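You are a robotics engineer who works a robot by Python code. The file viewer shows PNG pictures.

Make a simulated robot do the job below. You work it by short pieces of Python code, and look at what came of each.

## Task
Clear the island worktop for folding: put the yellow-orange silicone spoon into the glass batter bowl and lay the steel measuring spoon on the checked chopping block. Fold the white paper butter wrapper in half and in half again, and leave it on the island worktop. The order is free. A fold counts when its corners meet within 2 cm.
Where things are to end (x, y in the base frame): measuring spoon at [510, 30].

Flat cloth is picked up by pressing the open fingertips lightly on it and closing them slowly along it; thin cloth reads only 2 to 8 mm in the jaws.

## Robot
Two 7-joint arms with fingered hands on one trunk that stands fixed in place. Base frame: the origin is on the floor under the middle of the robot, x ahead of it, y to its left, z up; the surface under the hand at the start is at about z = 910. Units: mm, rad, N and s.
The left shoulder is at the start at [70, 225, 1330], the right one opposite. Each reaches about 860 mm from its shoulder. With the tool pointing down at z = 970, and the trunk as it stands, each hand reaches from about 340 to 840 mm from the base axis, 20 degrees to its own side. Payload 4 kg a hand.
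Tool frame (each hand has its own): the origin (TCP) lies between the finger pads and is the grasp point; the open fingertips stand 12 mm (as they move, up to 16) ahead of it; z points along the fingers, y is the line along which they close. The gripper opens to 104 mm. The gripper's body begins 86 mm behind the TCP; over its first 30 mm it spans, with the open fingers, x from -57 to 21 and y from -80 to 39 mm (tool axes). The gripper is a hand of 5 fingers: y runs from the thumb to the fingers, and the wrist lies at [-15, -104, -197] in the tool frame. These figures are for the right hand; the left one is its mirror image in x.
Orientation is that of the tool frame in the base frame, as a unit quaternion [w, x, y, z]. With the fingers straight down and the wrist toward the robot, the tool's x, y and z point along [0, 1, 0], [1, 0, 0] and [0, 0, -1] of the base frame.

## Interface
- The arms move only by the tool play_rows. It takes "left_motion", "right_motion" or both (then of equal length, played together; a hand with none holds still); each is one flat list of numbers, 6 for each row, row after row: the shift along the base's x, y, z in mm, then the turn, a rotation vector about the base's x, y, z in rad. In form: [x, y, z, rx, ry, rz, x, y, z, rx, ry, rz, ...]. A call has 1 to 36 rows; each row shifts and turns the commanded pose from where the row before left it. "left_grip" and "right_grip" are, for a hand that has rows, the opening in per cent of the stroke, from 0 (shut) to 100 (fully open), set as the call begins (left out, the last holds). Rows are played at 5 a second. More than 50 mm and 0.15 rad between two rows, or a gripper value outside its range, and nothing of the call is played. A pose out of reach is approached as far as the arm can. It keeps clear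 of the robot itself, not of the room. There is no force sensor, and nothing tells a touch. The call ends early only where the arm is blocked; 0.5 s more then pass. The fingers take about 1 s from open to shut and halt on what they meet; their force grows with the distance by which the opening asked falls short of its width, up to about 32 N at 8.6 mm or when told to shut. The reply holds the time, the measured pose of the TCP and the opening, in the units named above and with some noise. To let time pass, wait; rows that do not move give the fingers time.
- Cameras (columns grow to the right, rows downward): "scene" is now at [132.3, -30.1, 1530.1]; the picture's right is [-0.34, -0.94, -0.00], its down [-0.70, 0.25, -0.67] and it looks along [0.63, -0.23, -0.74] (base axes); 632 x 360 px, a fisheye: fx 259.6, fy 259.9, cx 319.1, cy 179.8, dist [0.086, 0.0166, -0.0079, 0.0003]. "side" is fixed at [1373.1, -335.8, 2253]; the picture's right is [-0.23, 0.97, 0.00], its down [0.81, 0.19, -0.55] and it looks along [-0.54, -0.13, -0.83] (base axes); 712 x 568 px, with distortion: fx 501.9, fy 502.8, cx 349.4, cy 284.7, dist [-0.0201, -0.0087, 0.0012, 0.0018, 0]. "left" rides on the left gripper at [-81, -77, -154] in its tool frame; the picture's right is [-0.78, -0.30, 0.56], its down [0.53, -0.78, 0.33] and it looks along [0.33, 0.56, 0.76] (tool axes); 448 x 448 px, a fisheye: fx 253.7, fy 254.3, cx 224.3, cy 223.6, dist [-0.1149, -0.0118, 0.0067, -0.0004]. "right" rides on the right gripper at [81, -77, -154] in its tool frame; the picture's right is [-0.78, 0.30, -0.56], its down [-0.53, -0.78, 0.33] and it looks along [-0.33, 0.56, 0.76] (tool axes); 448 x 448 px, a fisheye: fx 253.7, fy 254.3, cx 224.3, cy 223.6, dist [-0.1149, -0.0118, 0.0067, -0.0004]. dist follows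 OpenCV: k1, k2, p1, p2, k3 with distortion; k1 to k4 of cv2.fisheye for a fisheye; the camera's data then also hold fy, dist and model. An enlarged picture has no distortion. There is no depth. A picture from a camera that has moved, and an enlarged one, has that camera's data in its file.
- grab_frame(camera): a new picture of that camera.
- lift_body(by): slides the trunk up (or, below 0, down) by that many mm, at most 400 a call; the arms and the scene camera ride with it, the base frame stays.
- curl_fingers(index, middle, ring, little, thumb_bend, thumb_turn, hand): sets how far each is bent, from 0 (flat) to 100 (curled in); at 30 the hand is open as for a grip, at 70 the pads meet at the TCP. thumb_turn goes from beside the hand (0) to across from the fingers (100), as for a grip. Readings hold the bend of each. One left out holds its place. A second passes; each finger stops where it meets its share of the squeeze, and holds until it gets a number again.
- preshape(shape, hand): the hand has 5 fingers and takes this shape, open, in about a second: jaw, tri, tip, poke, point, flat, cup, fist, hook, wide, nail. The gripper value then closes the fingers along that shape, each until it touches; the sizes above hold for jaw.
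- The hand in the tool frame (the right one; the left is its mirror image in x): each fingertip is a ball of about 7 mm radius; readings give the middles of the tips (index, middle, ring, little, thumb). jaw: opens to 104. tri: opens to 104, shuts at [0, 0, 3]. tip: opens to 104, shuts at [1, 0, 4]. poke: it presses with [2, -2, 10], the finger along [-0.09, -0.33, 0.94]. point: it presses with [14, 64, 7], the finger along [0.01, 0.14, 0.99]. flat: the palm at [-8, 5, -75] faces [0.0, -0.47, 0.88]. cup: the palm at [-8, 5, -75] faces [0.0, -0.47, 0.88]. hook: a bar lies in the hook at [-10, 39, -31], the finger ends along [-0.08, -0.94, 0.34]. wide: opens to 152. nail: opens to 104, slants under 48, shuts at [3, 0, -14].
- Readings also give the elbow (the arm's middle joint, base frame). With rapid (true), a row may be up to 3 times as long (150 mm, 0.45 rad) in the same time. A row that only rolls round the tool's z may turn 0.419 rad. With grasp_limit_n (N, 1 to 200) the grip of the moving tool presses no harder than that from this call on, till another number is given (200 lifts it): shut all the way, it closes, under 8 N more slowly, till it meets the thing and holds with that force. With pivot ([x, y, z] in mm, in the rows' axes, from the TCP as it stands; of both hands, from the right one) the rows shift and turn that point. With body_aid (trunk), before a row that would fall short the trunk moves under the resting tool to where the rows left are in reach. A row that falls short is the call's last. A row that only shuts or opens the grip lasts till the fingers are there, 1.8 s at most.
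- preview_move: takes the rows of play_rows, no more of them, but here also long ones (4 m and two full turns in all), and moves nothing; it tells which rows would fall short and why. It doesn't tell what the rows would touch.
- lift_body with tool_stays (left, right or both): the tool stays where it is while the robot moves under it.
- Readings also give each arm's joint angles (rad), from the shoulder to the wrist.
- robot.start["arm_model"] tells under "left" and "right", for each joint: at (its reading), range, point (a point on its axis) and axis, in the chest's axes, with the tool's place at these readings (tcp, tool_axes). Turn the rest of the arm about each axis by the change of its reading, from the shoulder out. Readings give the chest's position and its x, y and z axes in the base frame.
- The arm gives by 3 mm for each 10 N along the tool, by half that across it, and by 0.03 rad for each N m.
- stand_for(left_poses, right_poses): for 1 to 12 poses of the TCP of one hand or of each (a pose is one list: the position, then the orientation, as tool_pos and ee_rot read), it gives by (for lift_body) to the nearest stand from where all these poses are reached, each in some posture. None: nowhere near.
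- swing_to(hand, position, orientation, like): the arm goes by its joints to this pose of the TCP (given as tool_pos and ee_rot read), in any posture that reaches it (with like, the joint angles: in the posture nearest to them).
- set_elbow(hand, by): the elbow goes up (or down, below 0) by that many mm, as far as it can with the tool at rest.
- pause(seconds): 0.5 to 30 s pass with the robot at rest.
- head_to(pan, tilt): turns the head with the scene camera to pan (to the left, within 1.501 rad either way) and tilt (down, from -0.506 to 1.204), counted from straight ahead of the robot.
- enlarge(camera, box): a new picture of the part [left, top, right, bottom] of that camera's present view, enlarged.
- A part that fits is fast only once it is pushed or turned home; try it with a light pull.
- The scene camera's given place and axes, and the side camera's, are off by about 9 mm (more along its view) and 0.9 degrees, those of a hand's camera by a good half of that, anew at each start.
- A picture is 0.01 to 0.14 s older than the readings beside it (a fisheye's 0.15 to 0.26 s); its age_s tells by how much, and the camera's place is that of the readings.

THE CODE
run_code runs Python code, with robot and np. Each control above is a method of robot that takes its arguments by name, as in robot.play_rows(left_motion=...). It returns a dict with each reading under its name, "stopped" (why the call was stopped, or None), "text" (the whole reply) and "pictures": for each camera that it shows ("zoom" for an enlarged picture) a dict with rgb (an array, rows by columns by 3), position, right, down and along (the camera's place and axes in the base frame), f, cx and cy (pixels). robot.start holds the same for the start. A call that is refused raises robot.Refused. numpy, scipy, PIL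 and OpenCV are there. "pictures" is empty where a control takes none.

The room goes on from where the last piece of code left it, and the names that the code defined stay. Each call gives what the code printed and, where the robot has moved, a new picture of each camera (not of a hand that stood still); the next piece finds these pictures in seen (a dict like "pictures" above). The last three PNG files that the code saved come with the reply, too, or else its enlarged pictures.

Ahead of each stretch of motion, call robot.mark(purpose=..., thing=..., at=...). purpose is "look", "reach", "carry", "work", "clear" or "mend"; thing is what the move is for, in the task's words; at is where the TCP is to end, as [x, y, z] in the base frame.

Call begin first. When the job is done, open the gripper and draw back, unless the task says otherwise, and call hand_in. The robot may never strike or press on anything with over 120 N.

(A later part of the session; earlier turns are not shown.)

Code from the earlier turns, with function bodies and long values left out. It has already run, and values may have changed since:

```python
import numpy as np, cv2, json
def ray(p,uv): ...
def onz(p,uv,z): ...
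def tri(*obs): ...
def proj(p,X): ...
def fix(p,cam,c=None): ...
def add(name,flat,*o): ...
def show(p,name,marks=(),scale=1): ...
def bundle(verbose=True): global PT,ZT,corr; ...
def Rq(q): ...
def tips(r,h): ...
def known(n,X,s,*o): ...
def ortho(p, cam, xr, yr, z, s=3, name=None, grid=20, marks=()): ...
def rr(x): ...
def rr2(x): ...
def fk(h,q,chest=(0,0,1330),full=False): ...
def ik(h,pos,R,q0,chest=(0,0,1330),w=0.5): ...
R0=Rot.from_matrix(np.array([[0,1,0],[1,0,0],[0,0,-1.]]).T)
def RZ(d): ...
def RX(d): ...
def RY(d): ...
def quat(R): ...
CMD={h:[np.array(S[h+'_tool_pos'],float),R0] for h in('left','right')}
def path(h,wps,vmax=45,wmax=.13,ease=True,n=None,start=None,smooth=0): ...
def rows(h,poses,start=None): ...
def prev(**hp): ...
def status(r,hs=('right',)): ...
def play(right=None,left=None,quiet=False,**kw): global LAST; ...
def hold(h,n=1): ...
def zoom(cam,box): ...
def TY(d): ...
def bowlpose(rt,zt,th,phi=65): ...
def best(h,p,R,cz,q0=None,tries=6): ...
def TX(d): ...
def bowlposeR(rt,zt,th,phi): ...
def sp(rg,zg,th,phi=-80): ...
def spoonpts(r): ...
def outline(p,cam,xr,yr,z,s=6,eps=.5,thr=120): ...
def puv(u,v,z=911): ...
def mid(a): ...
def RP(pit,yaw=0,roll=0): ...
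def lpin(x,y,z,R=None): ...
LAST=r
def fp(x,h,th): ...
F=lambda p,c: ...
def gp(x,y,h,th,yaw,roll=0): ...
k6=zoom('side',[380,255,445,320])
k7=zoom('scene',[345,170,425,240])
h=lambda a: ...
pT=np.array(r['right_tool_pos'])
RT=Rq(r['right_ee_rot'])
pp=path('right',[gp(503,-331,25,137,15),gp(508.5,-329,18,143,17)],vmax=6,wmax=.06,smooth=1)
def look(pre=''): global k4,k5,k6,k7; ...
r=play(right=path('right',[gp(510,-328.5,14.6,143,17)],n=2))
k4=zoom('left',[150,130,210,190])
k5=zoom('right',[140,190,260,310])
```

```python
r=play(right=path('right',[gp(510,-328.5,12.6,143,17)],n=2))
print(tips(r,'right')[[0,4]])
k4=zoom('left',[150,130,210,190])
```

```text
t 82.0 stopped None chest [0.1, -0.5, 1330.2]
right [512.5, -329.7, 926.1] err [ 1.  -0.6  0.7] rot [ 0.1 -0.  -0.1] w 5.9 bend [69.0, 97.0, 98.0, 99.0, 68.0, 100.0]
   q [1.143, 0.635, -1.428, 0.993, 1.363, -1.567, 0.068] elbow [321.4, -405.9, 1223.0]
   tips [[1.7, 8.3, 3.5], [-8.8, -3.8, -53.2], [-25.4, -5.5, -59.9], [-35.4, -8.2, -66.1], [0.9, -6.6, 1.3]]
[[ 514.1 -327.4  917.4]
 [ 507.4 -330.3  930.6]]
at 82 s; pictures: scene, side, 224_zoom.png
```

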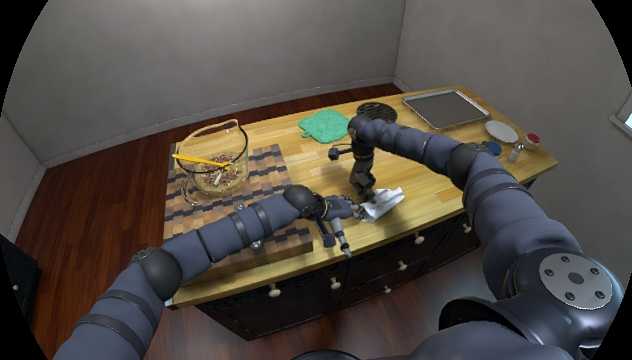

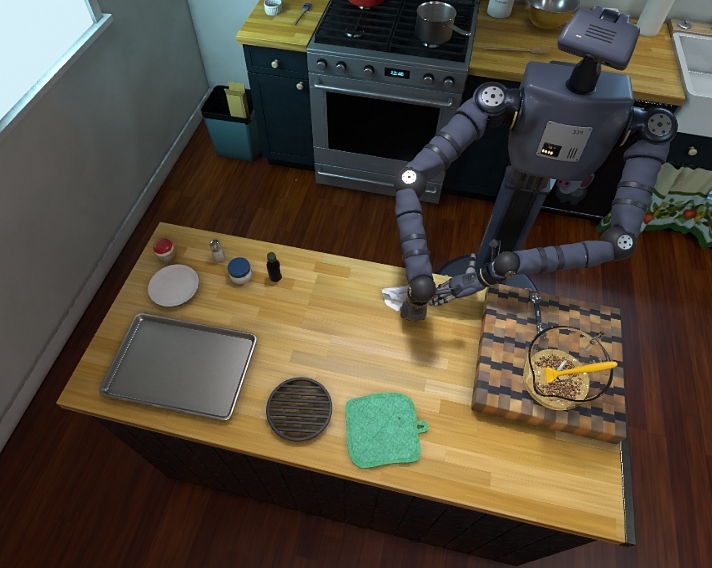

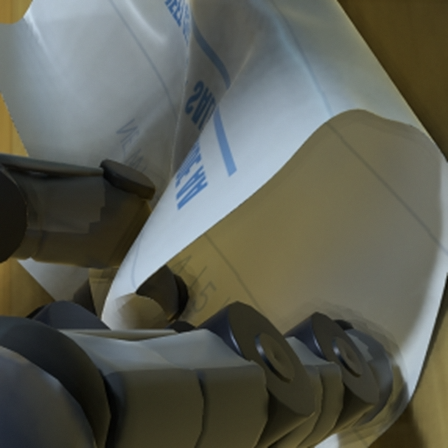

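```python
LI=np.array([-9.2,81.4,-9.6])
RL2=RZ(-65)*R0*TY(3.5)
pl0,Rl0=CMD['left']
pp=path('left',[(pl0+[-1,3,8],Rl0),(pl0+[-6,26,14],Rl0),lpin(444,-270,950,RL2)],vmax=14,smooth=.5)
r=play(left=pp)
print(tips(r,'left'))
k6=zoom('side',[380,255,445,320]); k4=zoom('left',[140,90,280,230]); k5=zoom('right',[110,190,290,370]); k7=zoom('scene',[345,170,425,240])
show(k5,'o1.png',scale=2); show(k4,'o2.png',scale=2); show(k7,'o3.png')
```

```text
t 84.0 stopped None chest [-0.6, 0.4, 1330.5]
left [419.3, -194.1, 941.0] err [ 0.8 -2.   0. ] rot [-0.3 -0.1 -0.3] w 162.4 bend [12.0, 10.0, 14.0, 0.0, 5.0, 3.0]
   q [0.946, 0.023, -1.496, 1.56, 0.635, -1.028, 0.422] elbow [339.6, 211.2, 1139.3]
   tips [[-9.2, 81.4, -9.6], [10.6, 92.6, -7.2], [30.8, 80.7, -10.1], [51.8, 75.8, -36.2], [-107.8, -43.0, -87.8]]
[[ 444.5 -272.1  950.4]
 [ 467.2 -273.9  949.3]
 [ 480.4 -254.7  953.3]
 [ 495.9 -242.1  980.6]
 [ 298.6 -201.9 1021.9]]
at 84 s; pictures: scene, left, side, o1.png, o2.png, o3.png
```

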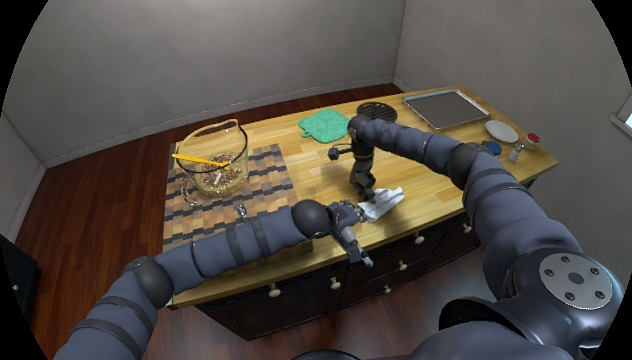

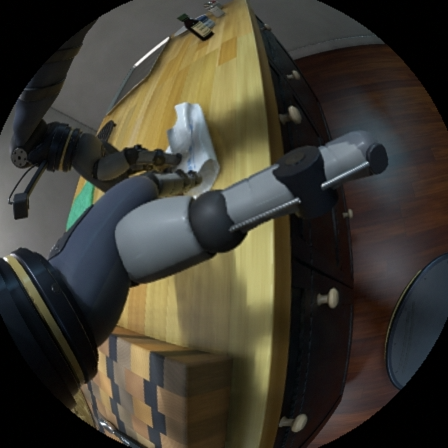

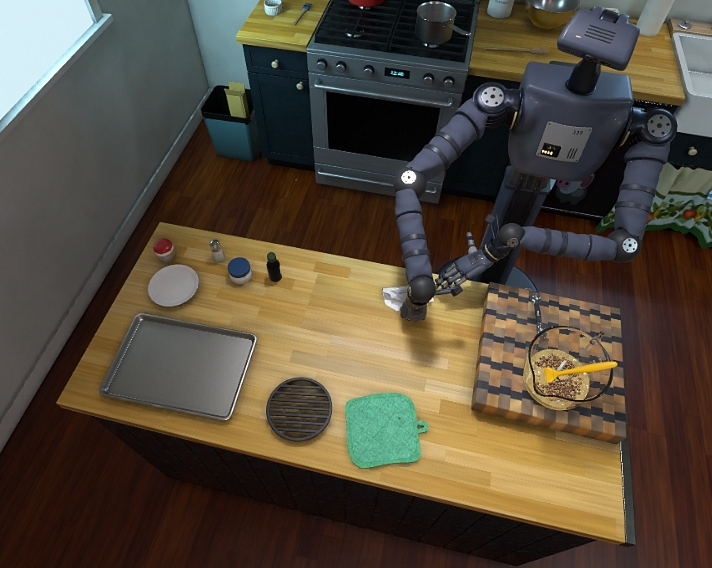

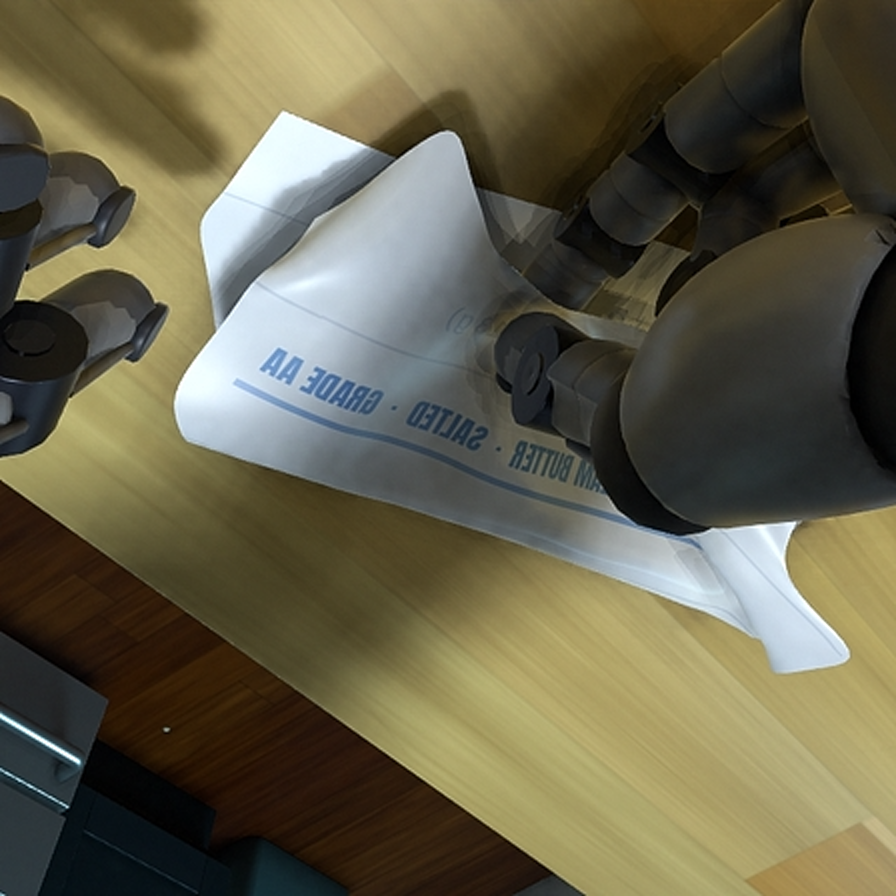

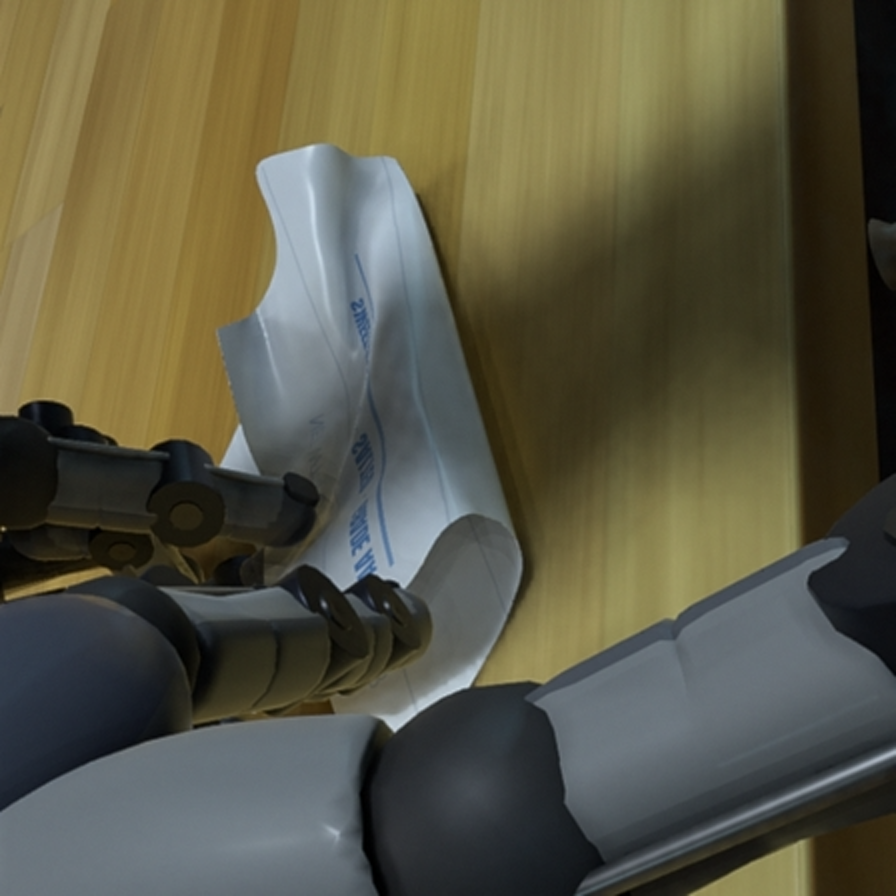

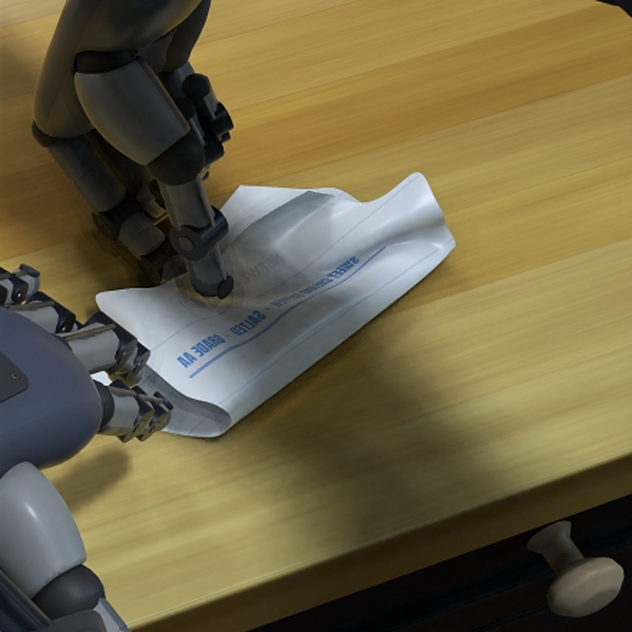

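```python
R5=F(k5,'right');L4=F(k4,'left');S7=F(k7,'scene');S6=F(k6,'side')
print('A',onz(R5,h((282,111)),910.8),'(-82,43)',onz(R5,h((201,226)),910.8))
print('prot',tri((S7,(97,297)),(R5,h((452,132)))))
print('stripeL',tri((S7,(191,376)),(R5,h((235,382))),(L4,h((391,565)))))
print('stripeR',tri((S7,(384,247)),(L4,h((357,255)))))
print('C',tri((S7,(333,192)),(L4,h((217,328)))))
print('tipR',tri((S7,(419,173)),(L4,h((259,164))),(R5,h((848,657)))))
print('line at left edge',tri((S7,(222,409)),(L4,h((470,515)))))
print('apexL',tri((S7,(213,437)),(L4,h((521,565)))))
print('apexR',tri((S7,(455,245)),(L4,h((396,160)))))
print('B',onz(S7,(240,185),911))
ortho(k6,'side',(400,580),(-470,-240),911,4,'o1.png'); ortho(k5,'right',(400,580),(-470,-240),911,4,'o2.png')
```

```text
A [ 493.4 -270.2  910.8] (-82,43) [ 465.3 -279.   910.8]
prot (array([ 518.6, -288.2,  922. ]), [0.1, 0.1])
stripeL (array([ 462.9, -299.4,  936.5]), [0.1, 0.7, 0.8])
stripeR (array([ 499.5, -408.9,  924. ]), [0.7, 0.7])
C (array([ 525.7, -392.1,  939.7]), [3.9, 3.9])
tipR (array([ 516.1, -430.3,  944.1]), [0.5, 0.8, 0.4])
line at left edge (array([ 444.9, -304.3,  935.8]), [1.3, 1.3])
apexL (array([ 443.7, -301.7,  920.5]), [0.6, 0.6])
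apexR (array([ 492.4, -438.5,  921. ]), [0.5, 0.5])
B [ 559.2 -376.6  911. ]
at 84 s; pictures: o1.png, o2.png
```

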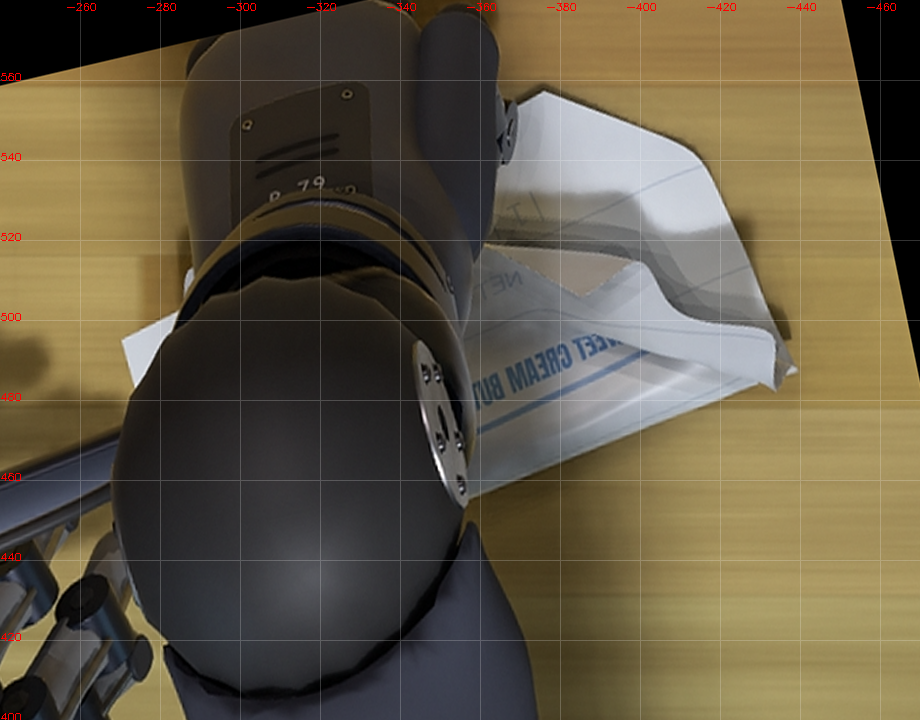

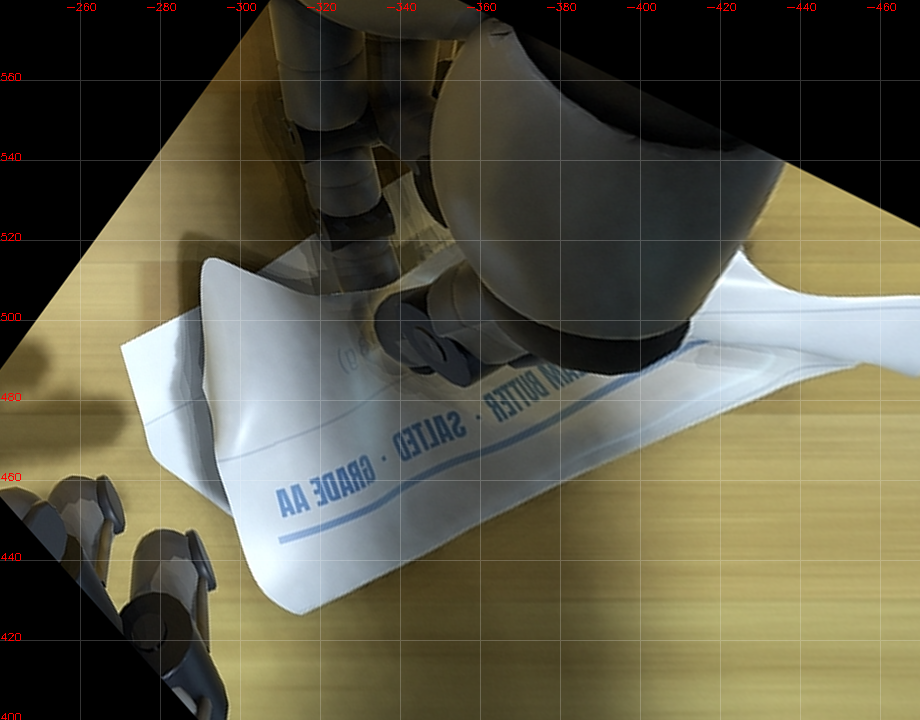

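```python
def frame(A_,B_,a=(-78.1,70.1),b=(44.6,83.3)):
    A_=np.array(A_[:2],float);B_=np.array(B_[:2],float); d=B_-A_; m=np.array(b)-a
    t=np.arctan2(d[1],d[0])-np.arctan2(m[1],m[0]); U_=np.array([np.cos(t),np.sin(t)]); V_=np.array([-U_[1],U_[0]])
    c=(A_+B_)/2-((a[0]+b[0])/2*U_+(a[1]+b[1])/2*V_); return c,U_,V_
PC,U,V=frame((494,-270.3),(557.5,-376)); print(PC,np.degrees(np.arctan2(V[1],V[0])))
def touv(X): d=np.array(X)[:2]-PC; return np.array([d@U,d@V])
RL2=RZ(-65)*R0*TY(2.5)
pp=path('left',[lpin(*puv(-55,7,950),RL2),lpin(*puv(-55,9,940),RL2),lpin(*puv(-55,14.5,923),RL2),lpin(*puv(-55,15,914.8),RL2)],vmax=9,smooth=.5)
pp=path('left',[lpin(*puv(-55,7,950),RL2)],n=3,ease=False)
pp+=path('left',[lpin(*puv(-55,9,940),RL2),lpin(*puv(-55,14.5,923),RL2),lpin(*puv(-55,15,914.8),RL2)],vmax=7,start=pp[-1])
r=prev(left=pp)
if 'every row is in reach' in r['text']:
    r=play(left=pp); status(r); print(tips(r,'left'),[touv(t) for t in tips(r,'left')[:3]])
    k6=zoom('side',[380,255,445,320]); k4=zoom('left',[140,110,280,250]); k5=zoom('right',[110,190,290,370]); k7=zoom('scene',[345,170,425,240])
    show(k5,'o1.png',scale=2); show(k4,'o2.png',scale=2); show(k7,'o3.png')
```

```text
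[ 463.2 -370.6] 24.855397656033322
every row is in reach
left fingertips at the last pose, as now bent (base frame): [[454.0, -314.0, 915.0], [477.0, -315.0, 913.0], [489.0, -297.0, 917.0], [506.0, -284.0, 944.0], [309.0, -244.0, 988.0]]
t 86.2 stopped None chest [-1.0, 0.8, 1330.6]
left [427.8, -236.7, 906.3] err [-0.2 -0.2  0.7] rot [-0.3 -0.5 -0.3] w 162.9 bend [11.0, 10.0, 14.0, 0.0, 5.0, 3.0]
   q [0.902, -0.124, -1.506, 1.3, 0.634, -0.918, 0.356] elbow [327.9, 165.1, 1129.8]
   tips [[-8.3, 83.0, -11.0], [11.2, 92.0, -8.6], [30.8, 80.7, -10.1], [51.8, 75.8, -36.2], [-107.8, -43.0, -87.8]]
t 86.2 stopped None chest [-1.0, 0.8, 1330.6]
right [512.4, -329.6, 926.1] err [ 0.9 -0.5  0.7] rot [ 0.1 -0.  -0.1] w 6.0 bend [70.0, 97.0, 98.0, 99.0, 68.0, 100.0]
   q [1.145, 0.637, -1.428, 0.997, 1.363, -1.569, 0.07] elbow [323.3, -404.7, 1218.8]
   tips [[1.7, 8.3, 3.5], [-8.8, -3.8, -53.2], [-25.4, -5.5, -59.9], [-35.4, -8.2, -66.1], [0.9, -7.3, 2.4]]
[[ 454.4 -315.7  917.6]
 [ 476.  -315.7  916.2]
 [ 489.  -297.3  918.6]
 [ 504.7 -284.4  945.7]
 [ 307.8 -243.8  988.3]] [array([-53.5,  15.1]), array([-44.4,  34.7]), array([-55.7,  54.2])]
at 86 s; pictures: scene, left, side, o1.png, o2.png, o3.png
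```

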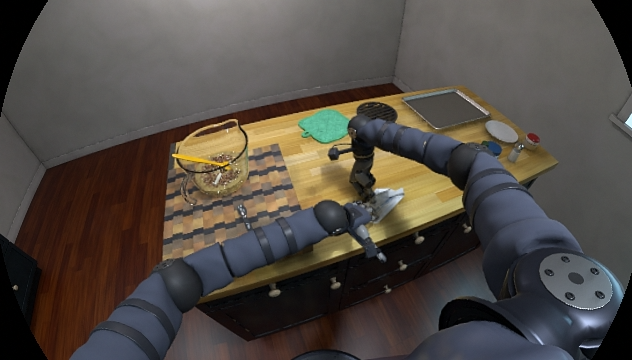

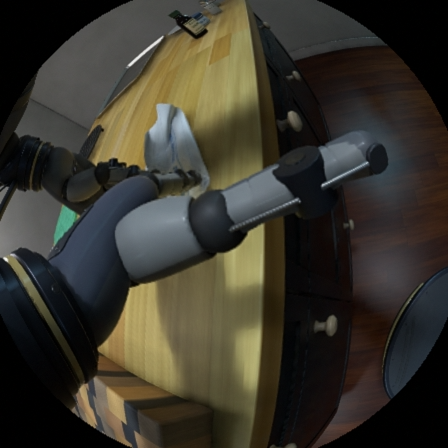

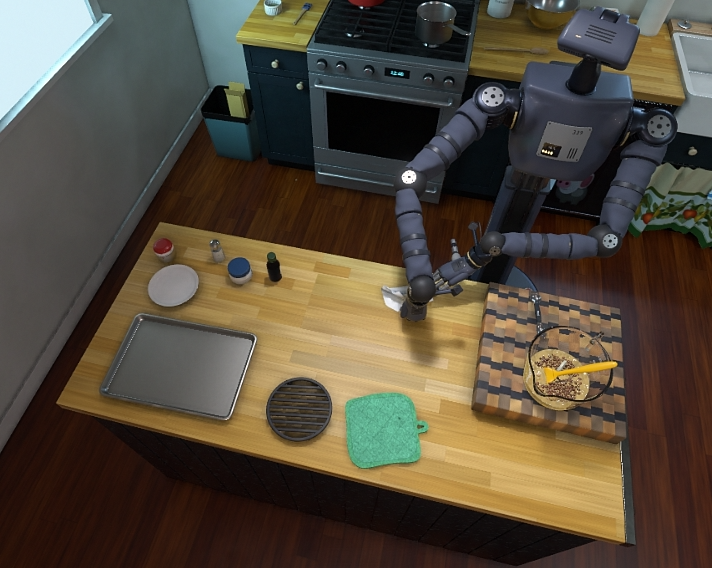

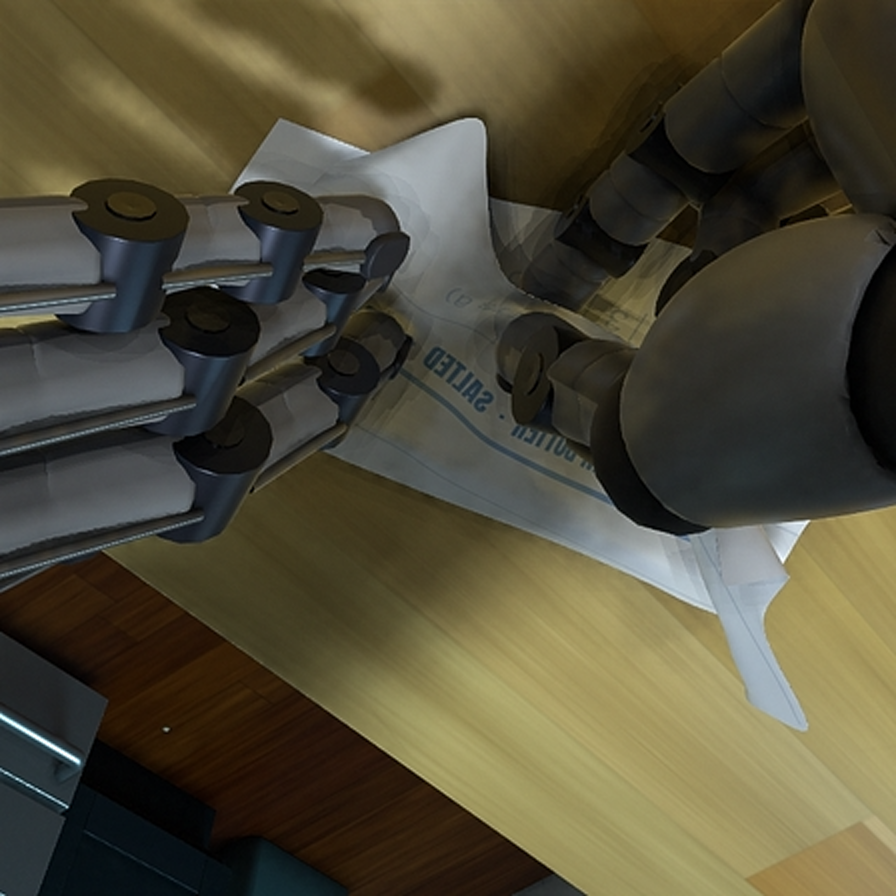

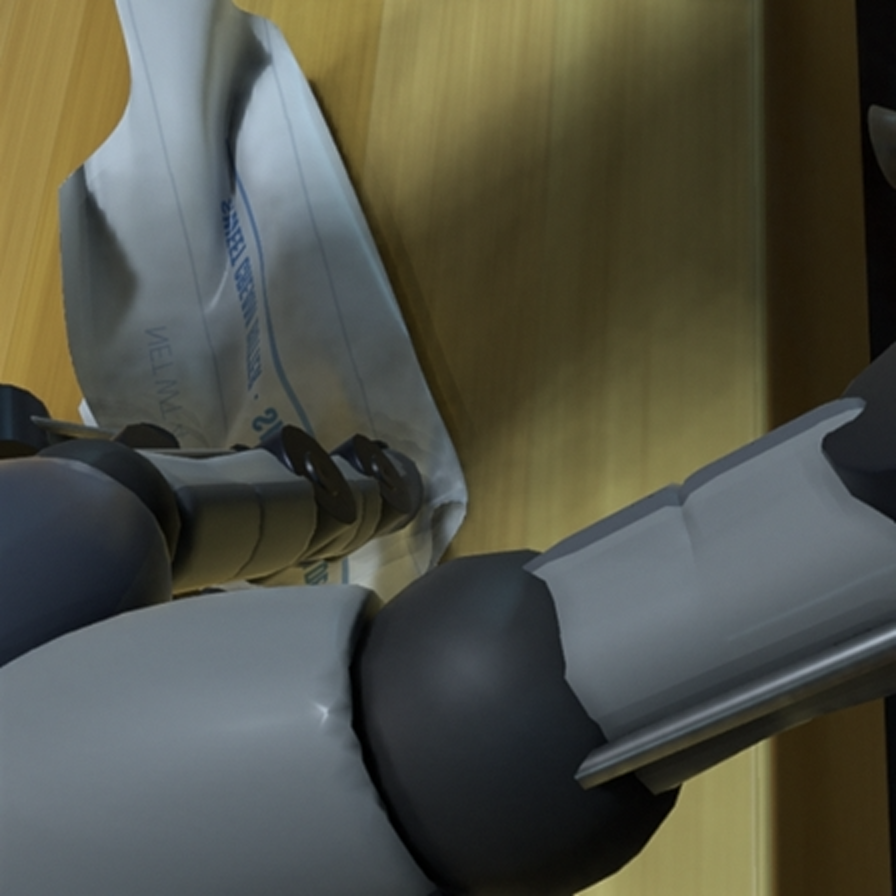

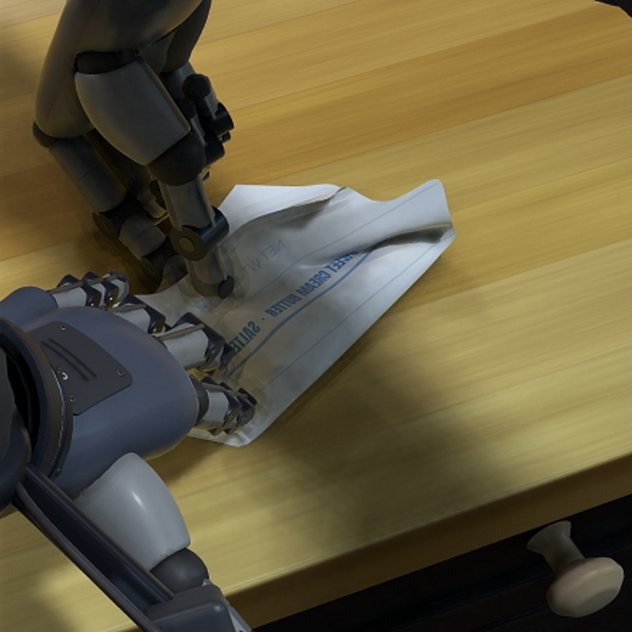

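```python
V3=np.array([*V,0]);U3=np.array([*U,0]);Z3=np.array([0,0,1.])
p0,R0r=CMD['right']
robot.mark(purpose='clear',thing='white paper butter wrapper',at=[float(v) for v in p0+V3*22+Z3*55])
pl=[(CMD['left'][0]+[0,0,-1.3],CMD['left'][1])]
r=play(left=pl*3,right=[(p0+Z3*1.5,R0r),(p0+Z3*4.5,R0r),(p0+Z3*6,R0r)],right_grip=14,grasp_limit_n=200)
r=play(right=path('right',[(p0+Z3*7+V3*22,R0r),(p0+Z3*35+V3*32,RP(-40,19)),(puv(20,70,985),RP(-15,25))],vmax=16,smooth=.6))
k6=zoom('side',[375,255,445,325]); k4=zoom('left',[120,80,280,240]); k5=zoom('right',[110,190,290,370]); k7=zoom('scene',[345,170,425,240])
show(k6,'o1.png'); show(k4,'o2.png',scale=2); show(k7,'o3.png')
```

```text
t 87.4 stopped None chest [-1.0, 0.8, 1330.5]
right [513.7, -329.5, 930.7] err [ 2.2 -0.4 -0.7] rot [ 0.1 -0.  -0.1] w 14.6 bend [64.0, 93.0, 95.0, 96.0, 65.0, 100.0]
   q [1.152, 0.644, -1.424, 1.012, 1.365, -1.58, 0.077] elbow [323.5, -405.6, 1220.9]
   tips [[1.1, 13.1, 4.0], [-8.3, -4.0, -48.0], [-24.1, -7.6, -55.4], [-35.6, -8.1, -62.0], [-0.1, -15.2, 3.8]]
left [428.9, -237.4, 906.8] err [ 0.9 -0.9  2.5] rot [-1.  -0.7 -0.1] w 162.2 bend [13.0, 10.0, 14.0, 4.0, 5.0, 3.0]
   q [0.899, -0.12, -1.506, 1.302, 0.627, -0.908, 0.358] elbow [325.4, 165.9, 1129.9]
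   tips [[-7.9, 79.8, -8.4], [11.2, 92.0, -8.6], [30.8, 80.7, -10.1], [52.3, 73.0, -32.4], [-107.8, -43.0, -87.8]]
t 90.0 stopped None chest [-0.3, 0.2, 1328.6]
right [535.9, -360.4, 984.3] err [ 0.8 -1.1 -0.7] rot [-0.1  0.2  0.2] w 14.5 bend [64.0, 93.0, 95.0, 96.0, 65.0, 100.0]
   q [1.072, 1.112, -1.281, 1.585, 1.344, -1.033, 0.021] elbow [216.0, -512.4, 1255.4]
   tips [[1.1, 13.1, 4.0], [-8.4, -3.3, -47.7], [-24.1, -7.6, -55.4], [-35.6, -8.1, -62.0], [-0.1, -15.2, 3.8]]
at 90 s; pictures: scene, right, side, o1.png, o2.png, o3.png
```

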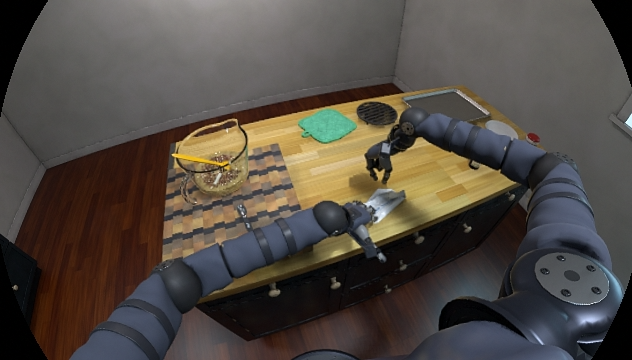

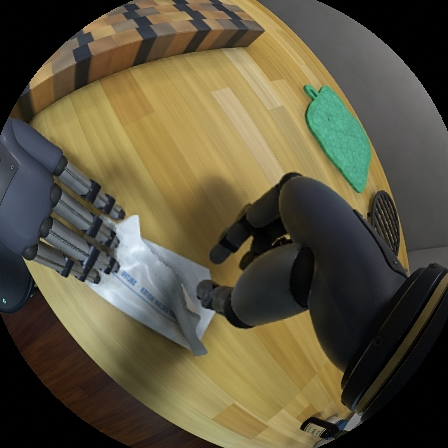

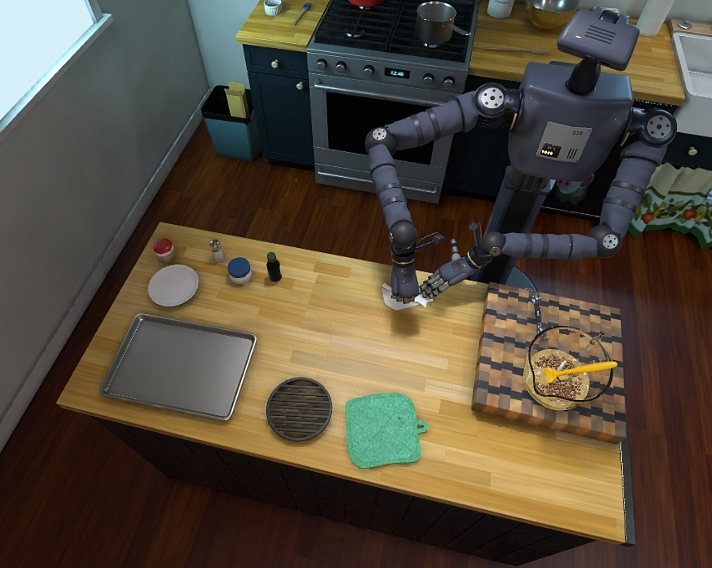

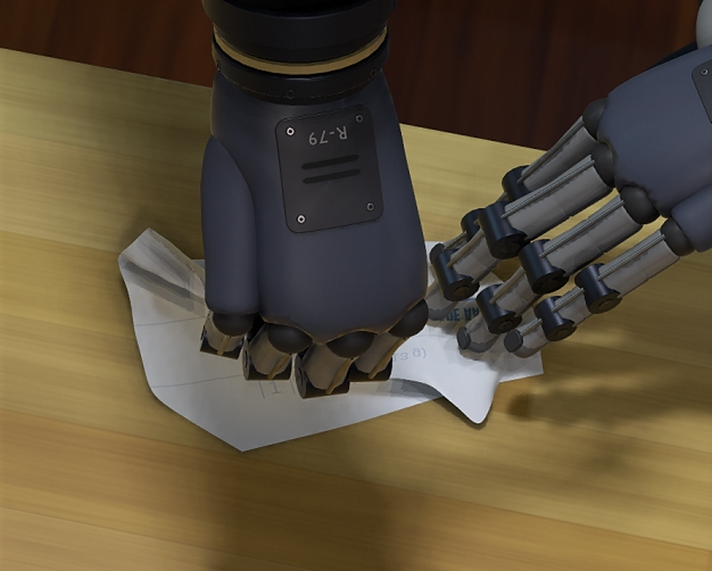

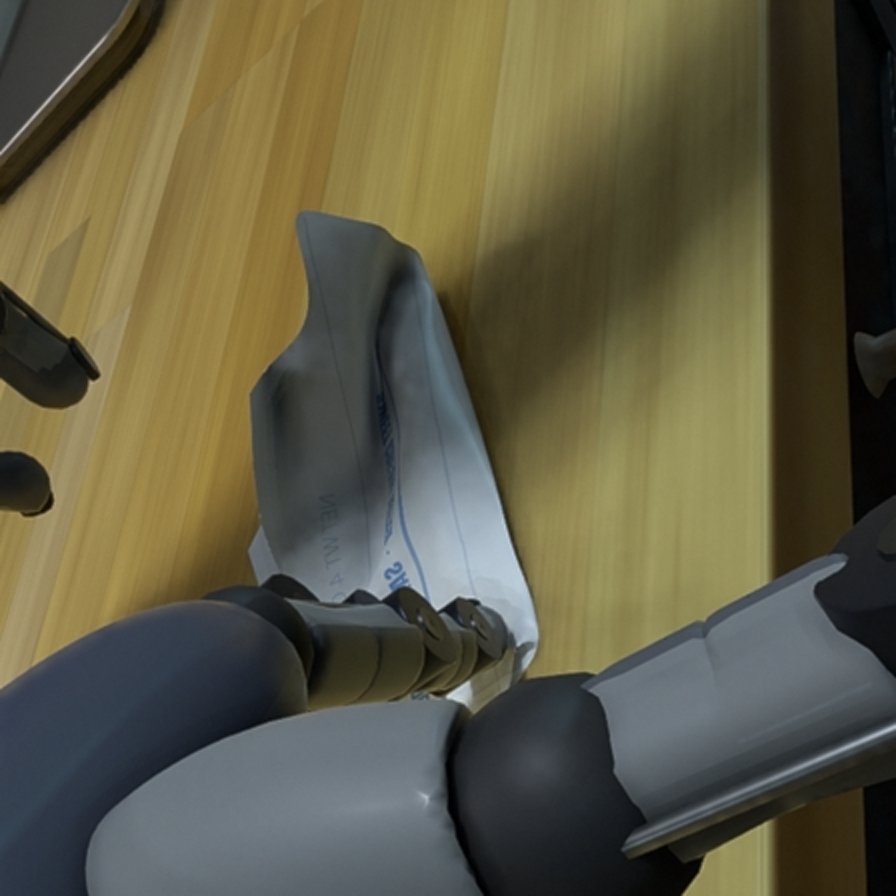

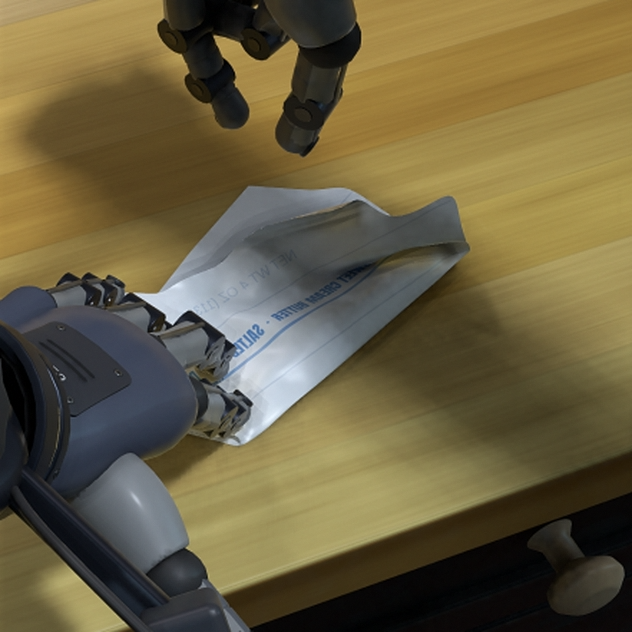

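```python
k5=zoom('right',[80,200,240,370])
R5=F(k5,'right');L4=F(k4,'left');S7=F(k7,'scene');S6=F(k6,'side')
A_=onz(S6,(542,374),911);B_=onz(S6,(243,451),911); print(A_,B_,onz(S7,(248,186),911))
PC,U,V=frame(A_,B_); print(PC,np.degrees(np.arctan2(V[1],V[0]))); V3=np.array([*V,0]);U3=np.array([*U,0])
def rep(n,*o):
    X,e=tri(*o); print(n,X,'uv',touv(X),'h',round(X[2]-910.3,1),e); return X
rep('tipR',(S7,(453,197)),(L4,h((300,212))),(S6,(151,228)))
rep('C',(S7,(360,201)),(L4,h((251,393))))
rep('apexR',(S7,(469,248)),(L4,h((416,253))),(S6,(119,260)))
rep('prot',(S7,(140,293)),(S6,(482,423)))
show(k5,'o1.png',scale=2); ortho(k5,'right',(400,580),(-470,-240),915,4,'o2.png')
```

```text
[ 495.5 -272.7  911. ] [ 555.7 -378.5  911. ] [ 556.7 -378.9  911. ]
[ 461.9 -371.5] 23.458784539253895
tipR [ 493.6 -428.   953.5] uv [64.5  6.5] h 43.2 [0.6, 2.0, 1.5]
C [ 516.4 -397.   940.9] uv [45.  39.9] h 30.6 [5.2, 5.2]
apexR [ 488.5 -440.5  921.6] uv [73.8 -3.1] h 11.3 [1.1, 1.2, 0.4]
prot [ 520.7 -299.8  914.1] uv [-42.4  82.4] h 3.8 [8.5, 8.5]
at 90 s; pictures: o1.png, o2.png
```

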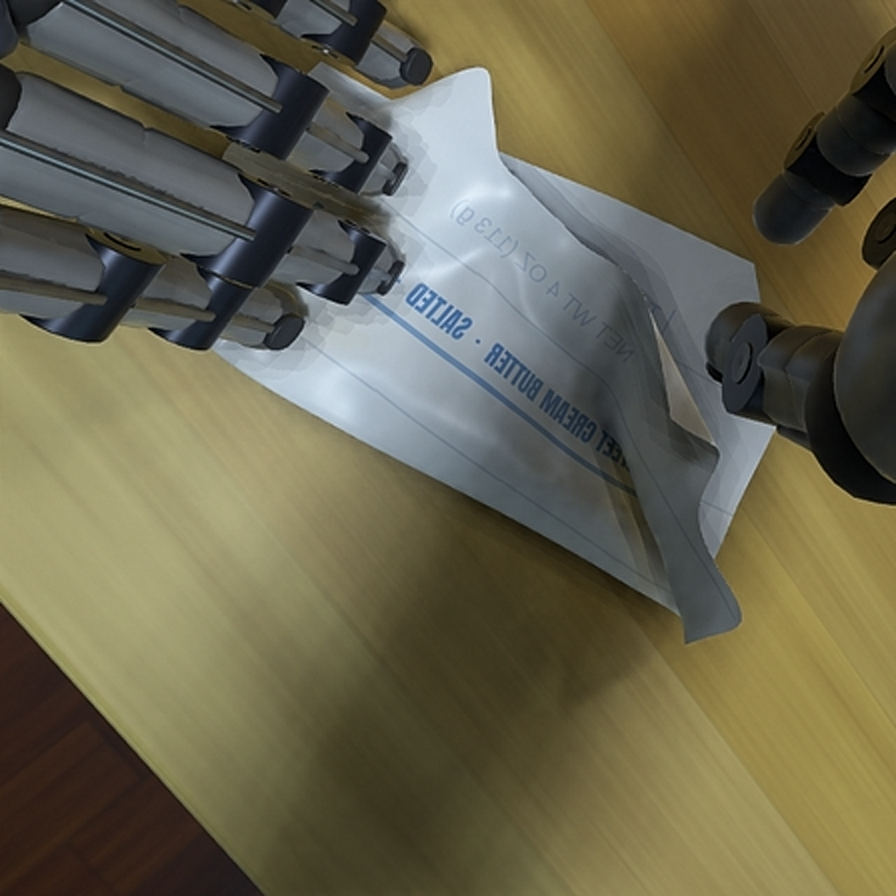

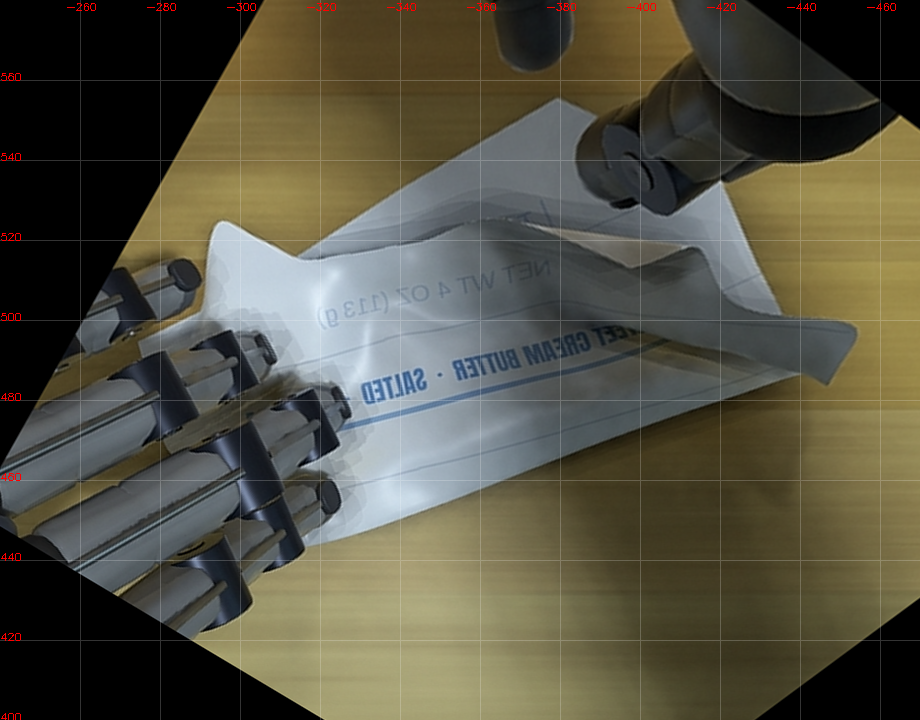

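```python
m5=zoom('right',[160,265,220,360]); m4=zoom('left',[140,100,200,170]); m7=zoom('scene',[372,178,412,212])
show(m5,'o1.png',scale=2); show(m4,'o2.png',scale=2); show(m7,'o3.png',scale=1.5)
```

```text
at 90 s; pictures: o1.png, o2.png, o3.png
```

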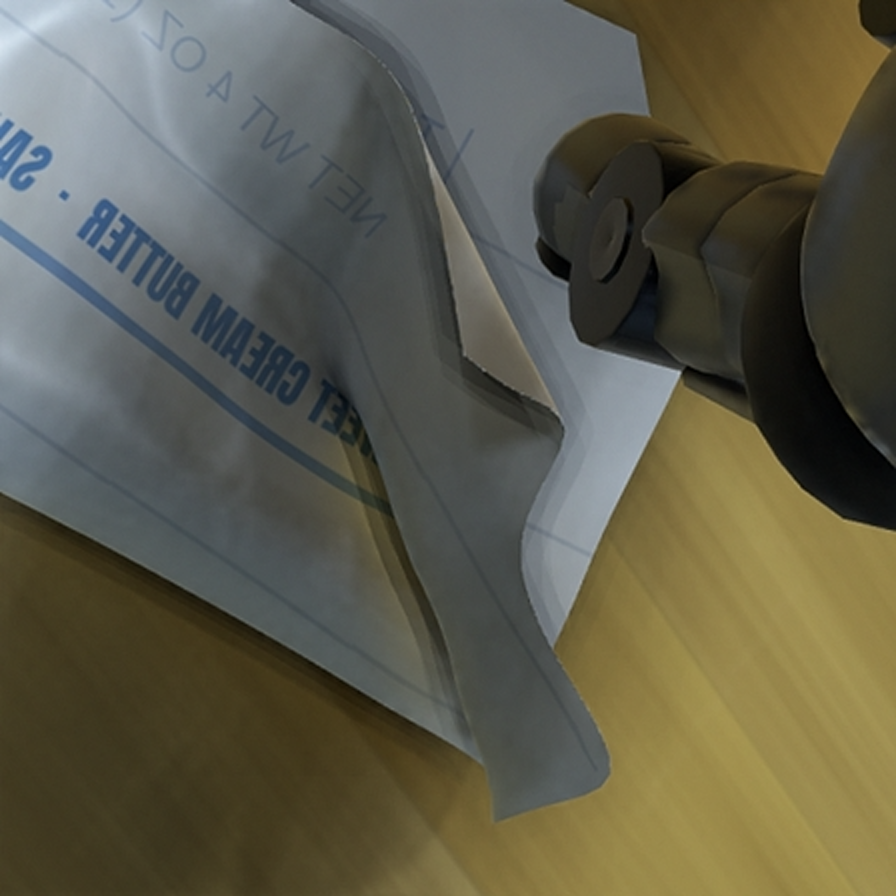

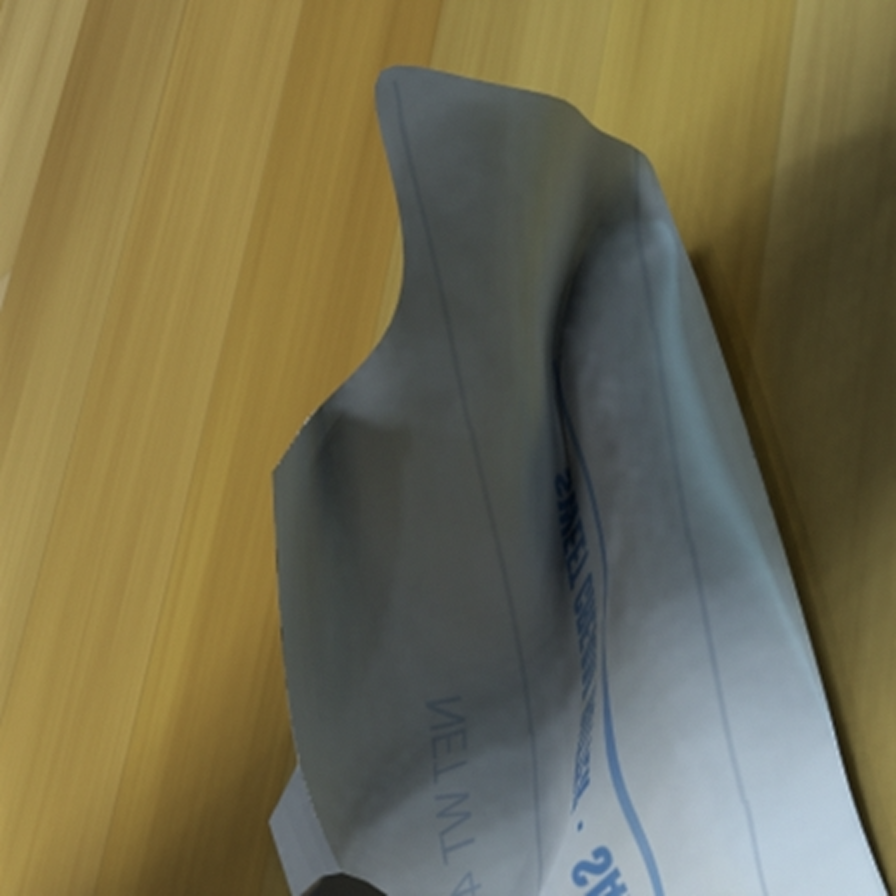

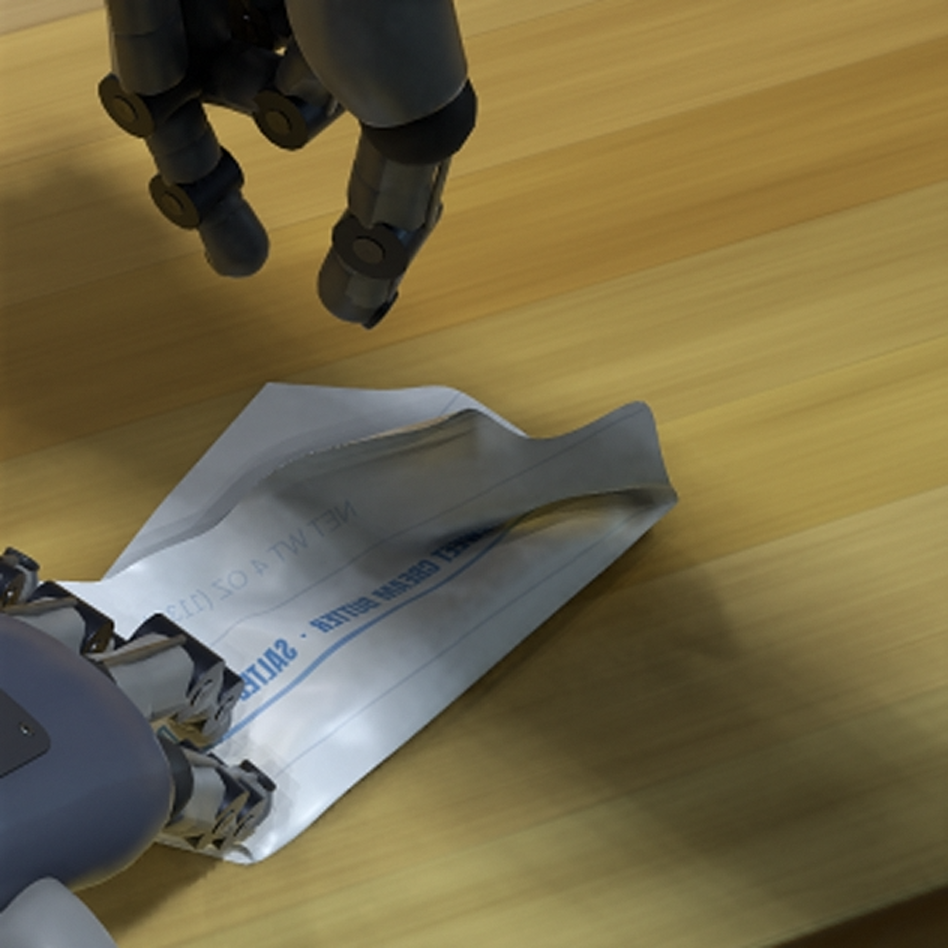

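```python
robot.mark(purpose='work',thing='white paper butter wrapper',at=[440,-440,905])
r=robot.curl_fingers(index=28,middle=26,ring=31,little=30,thumb_bend=20,thumb_turn=0,hand='right'); LAST=r; status(r)
RI=np.array(r['right_fingertips'][1])
RS=RP(18,23.5)
def rpin(u,v,z,R=None):
    R=RS if R is None else R
    return puv(u,v,z)-R.apply(RI),R
pp=path('right',[rpin(40,10,990),rpin(46,-12,945)],vmax=30,smooth=.7)
r=prev(right=pp)
if 'every row is in reach' in r['text']:
    r=play(right=pp); T=tips(r,'right'); print(T,[touv(t) for t in T[:4]])
    k4=zoom('left',[130,80,270,220]); k5=zoom('right',[130,120,310,300])
```

```text
t 91.3 stopped None chest [-0.4, 0.2, 1328.6]
right [536.5, -360.0, 984.2] err [ 1.4 -0.7 -0.8] rot [-0.1  0.2  0.2] w 119.3 bend [31.0, 73.0, 75.0, 78.0, 29.0, 67.0]
   q [1.072, 1.112, -1.281, 1.587, 1.344, -1.033, 0.023] elbow [216.0, -512.4, 1255.4]
   tips [[6.2, 57.5, 3.1], [-10.4, 17.4, -16.2], [-26.4, 9.8, -22.7], [-38.0, 4.7, -34.7], [51.8, -68.3, -13.0]]
every row is in reach
right fingertips at the last pose, as now bent (base frame): [[504.0, -386.0, 940.0], [470.0, -418.0, 945.0], [468.0, -437.0, 950.0], [465.0, -451.0, 959.0], [372.0, -394.0, 916.0]]
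t 94.5 stopped None chest [-1.7, 0.3, 1329.2]
right [454.2, -415.0, 925.3] err [-0.3 -1.5  1.1] rot [-0.   0.2  0.5] w 149.9 bend [29.0, 26.0, 31.0, 33.0, 23.0, 4.0]
   q [-0.319, 1.374, -0.321, 1.752, 2.45, -0.112, -1.306] elbow [65.6, -544.3, 1255.2]
   tips [[5.9, 60.3, 2.3], [-10.3, 66.2, 3.2], [-27.0, 57.5, -0.1], [-44.0, 54.6, -16.7], [107.8, -36.4, -83.3]]
[[ 504.9 -385.9  941.5]
 [ 516.9 -398.3  942.5]
 [ 515.2 -417.4  943. ]
 [ 514.9 -436.1  957.9]
 [ 355.4 -341.1  993.5]] [array([30.3, 33.7]), array([46.5, 39.7]), array([63.3, 30.6]), array([80.4, 22.9])]
at 95 s; pictures: scene, right, side, 253_zoom.png, 254_zoom.png
```

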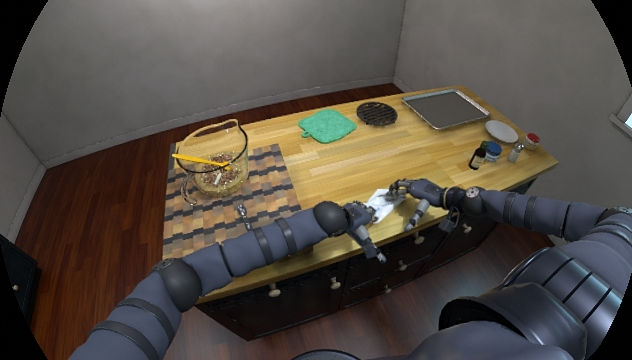

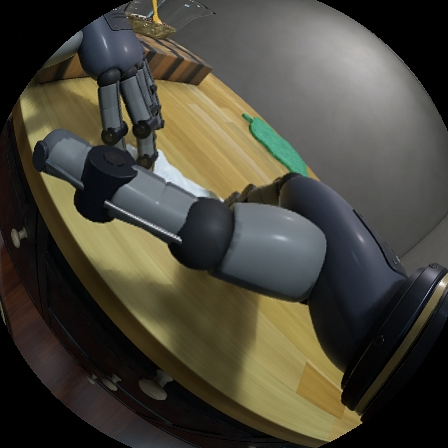

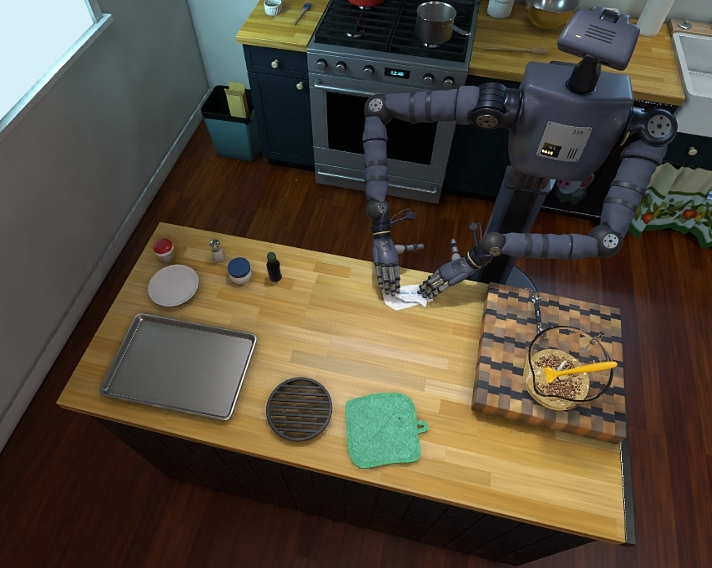

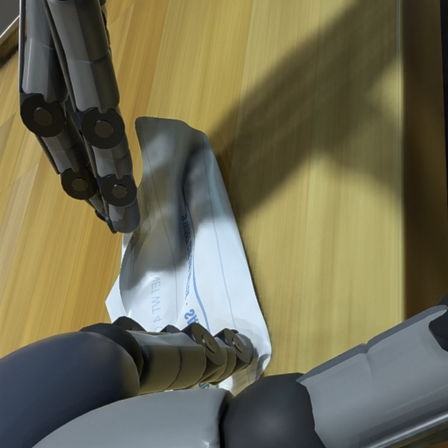

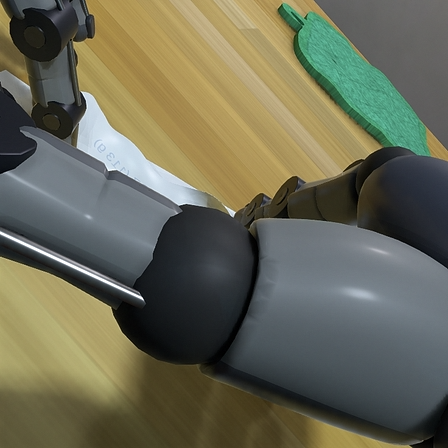

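```python
m4=zoom('left',[140,100,210,180]); m7=zoom('scene',[365,172,415,222]); m6=zoom('side',[375,265,435,320])
show(m6,'o1.png'); show(m4,'o2.png',scale=2); show(m7,'o3.png',scale=1.5)
```

```text
at 95 s; pictures: o1.png, o2.png, o3.png
```

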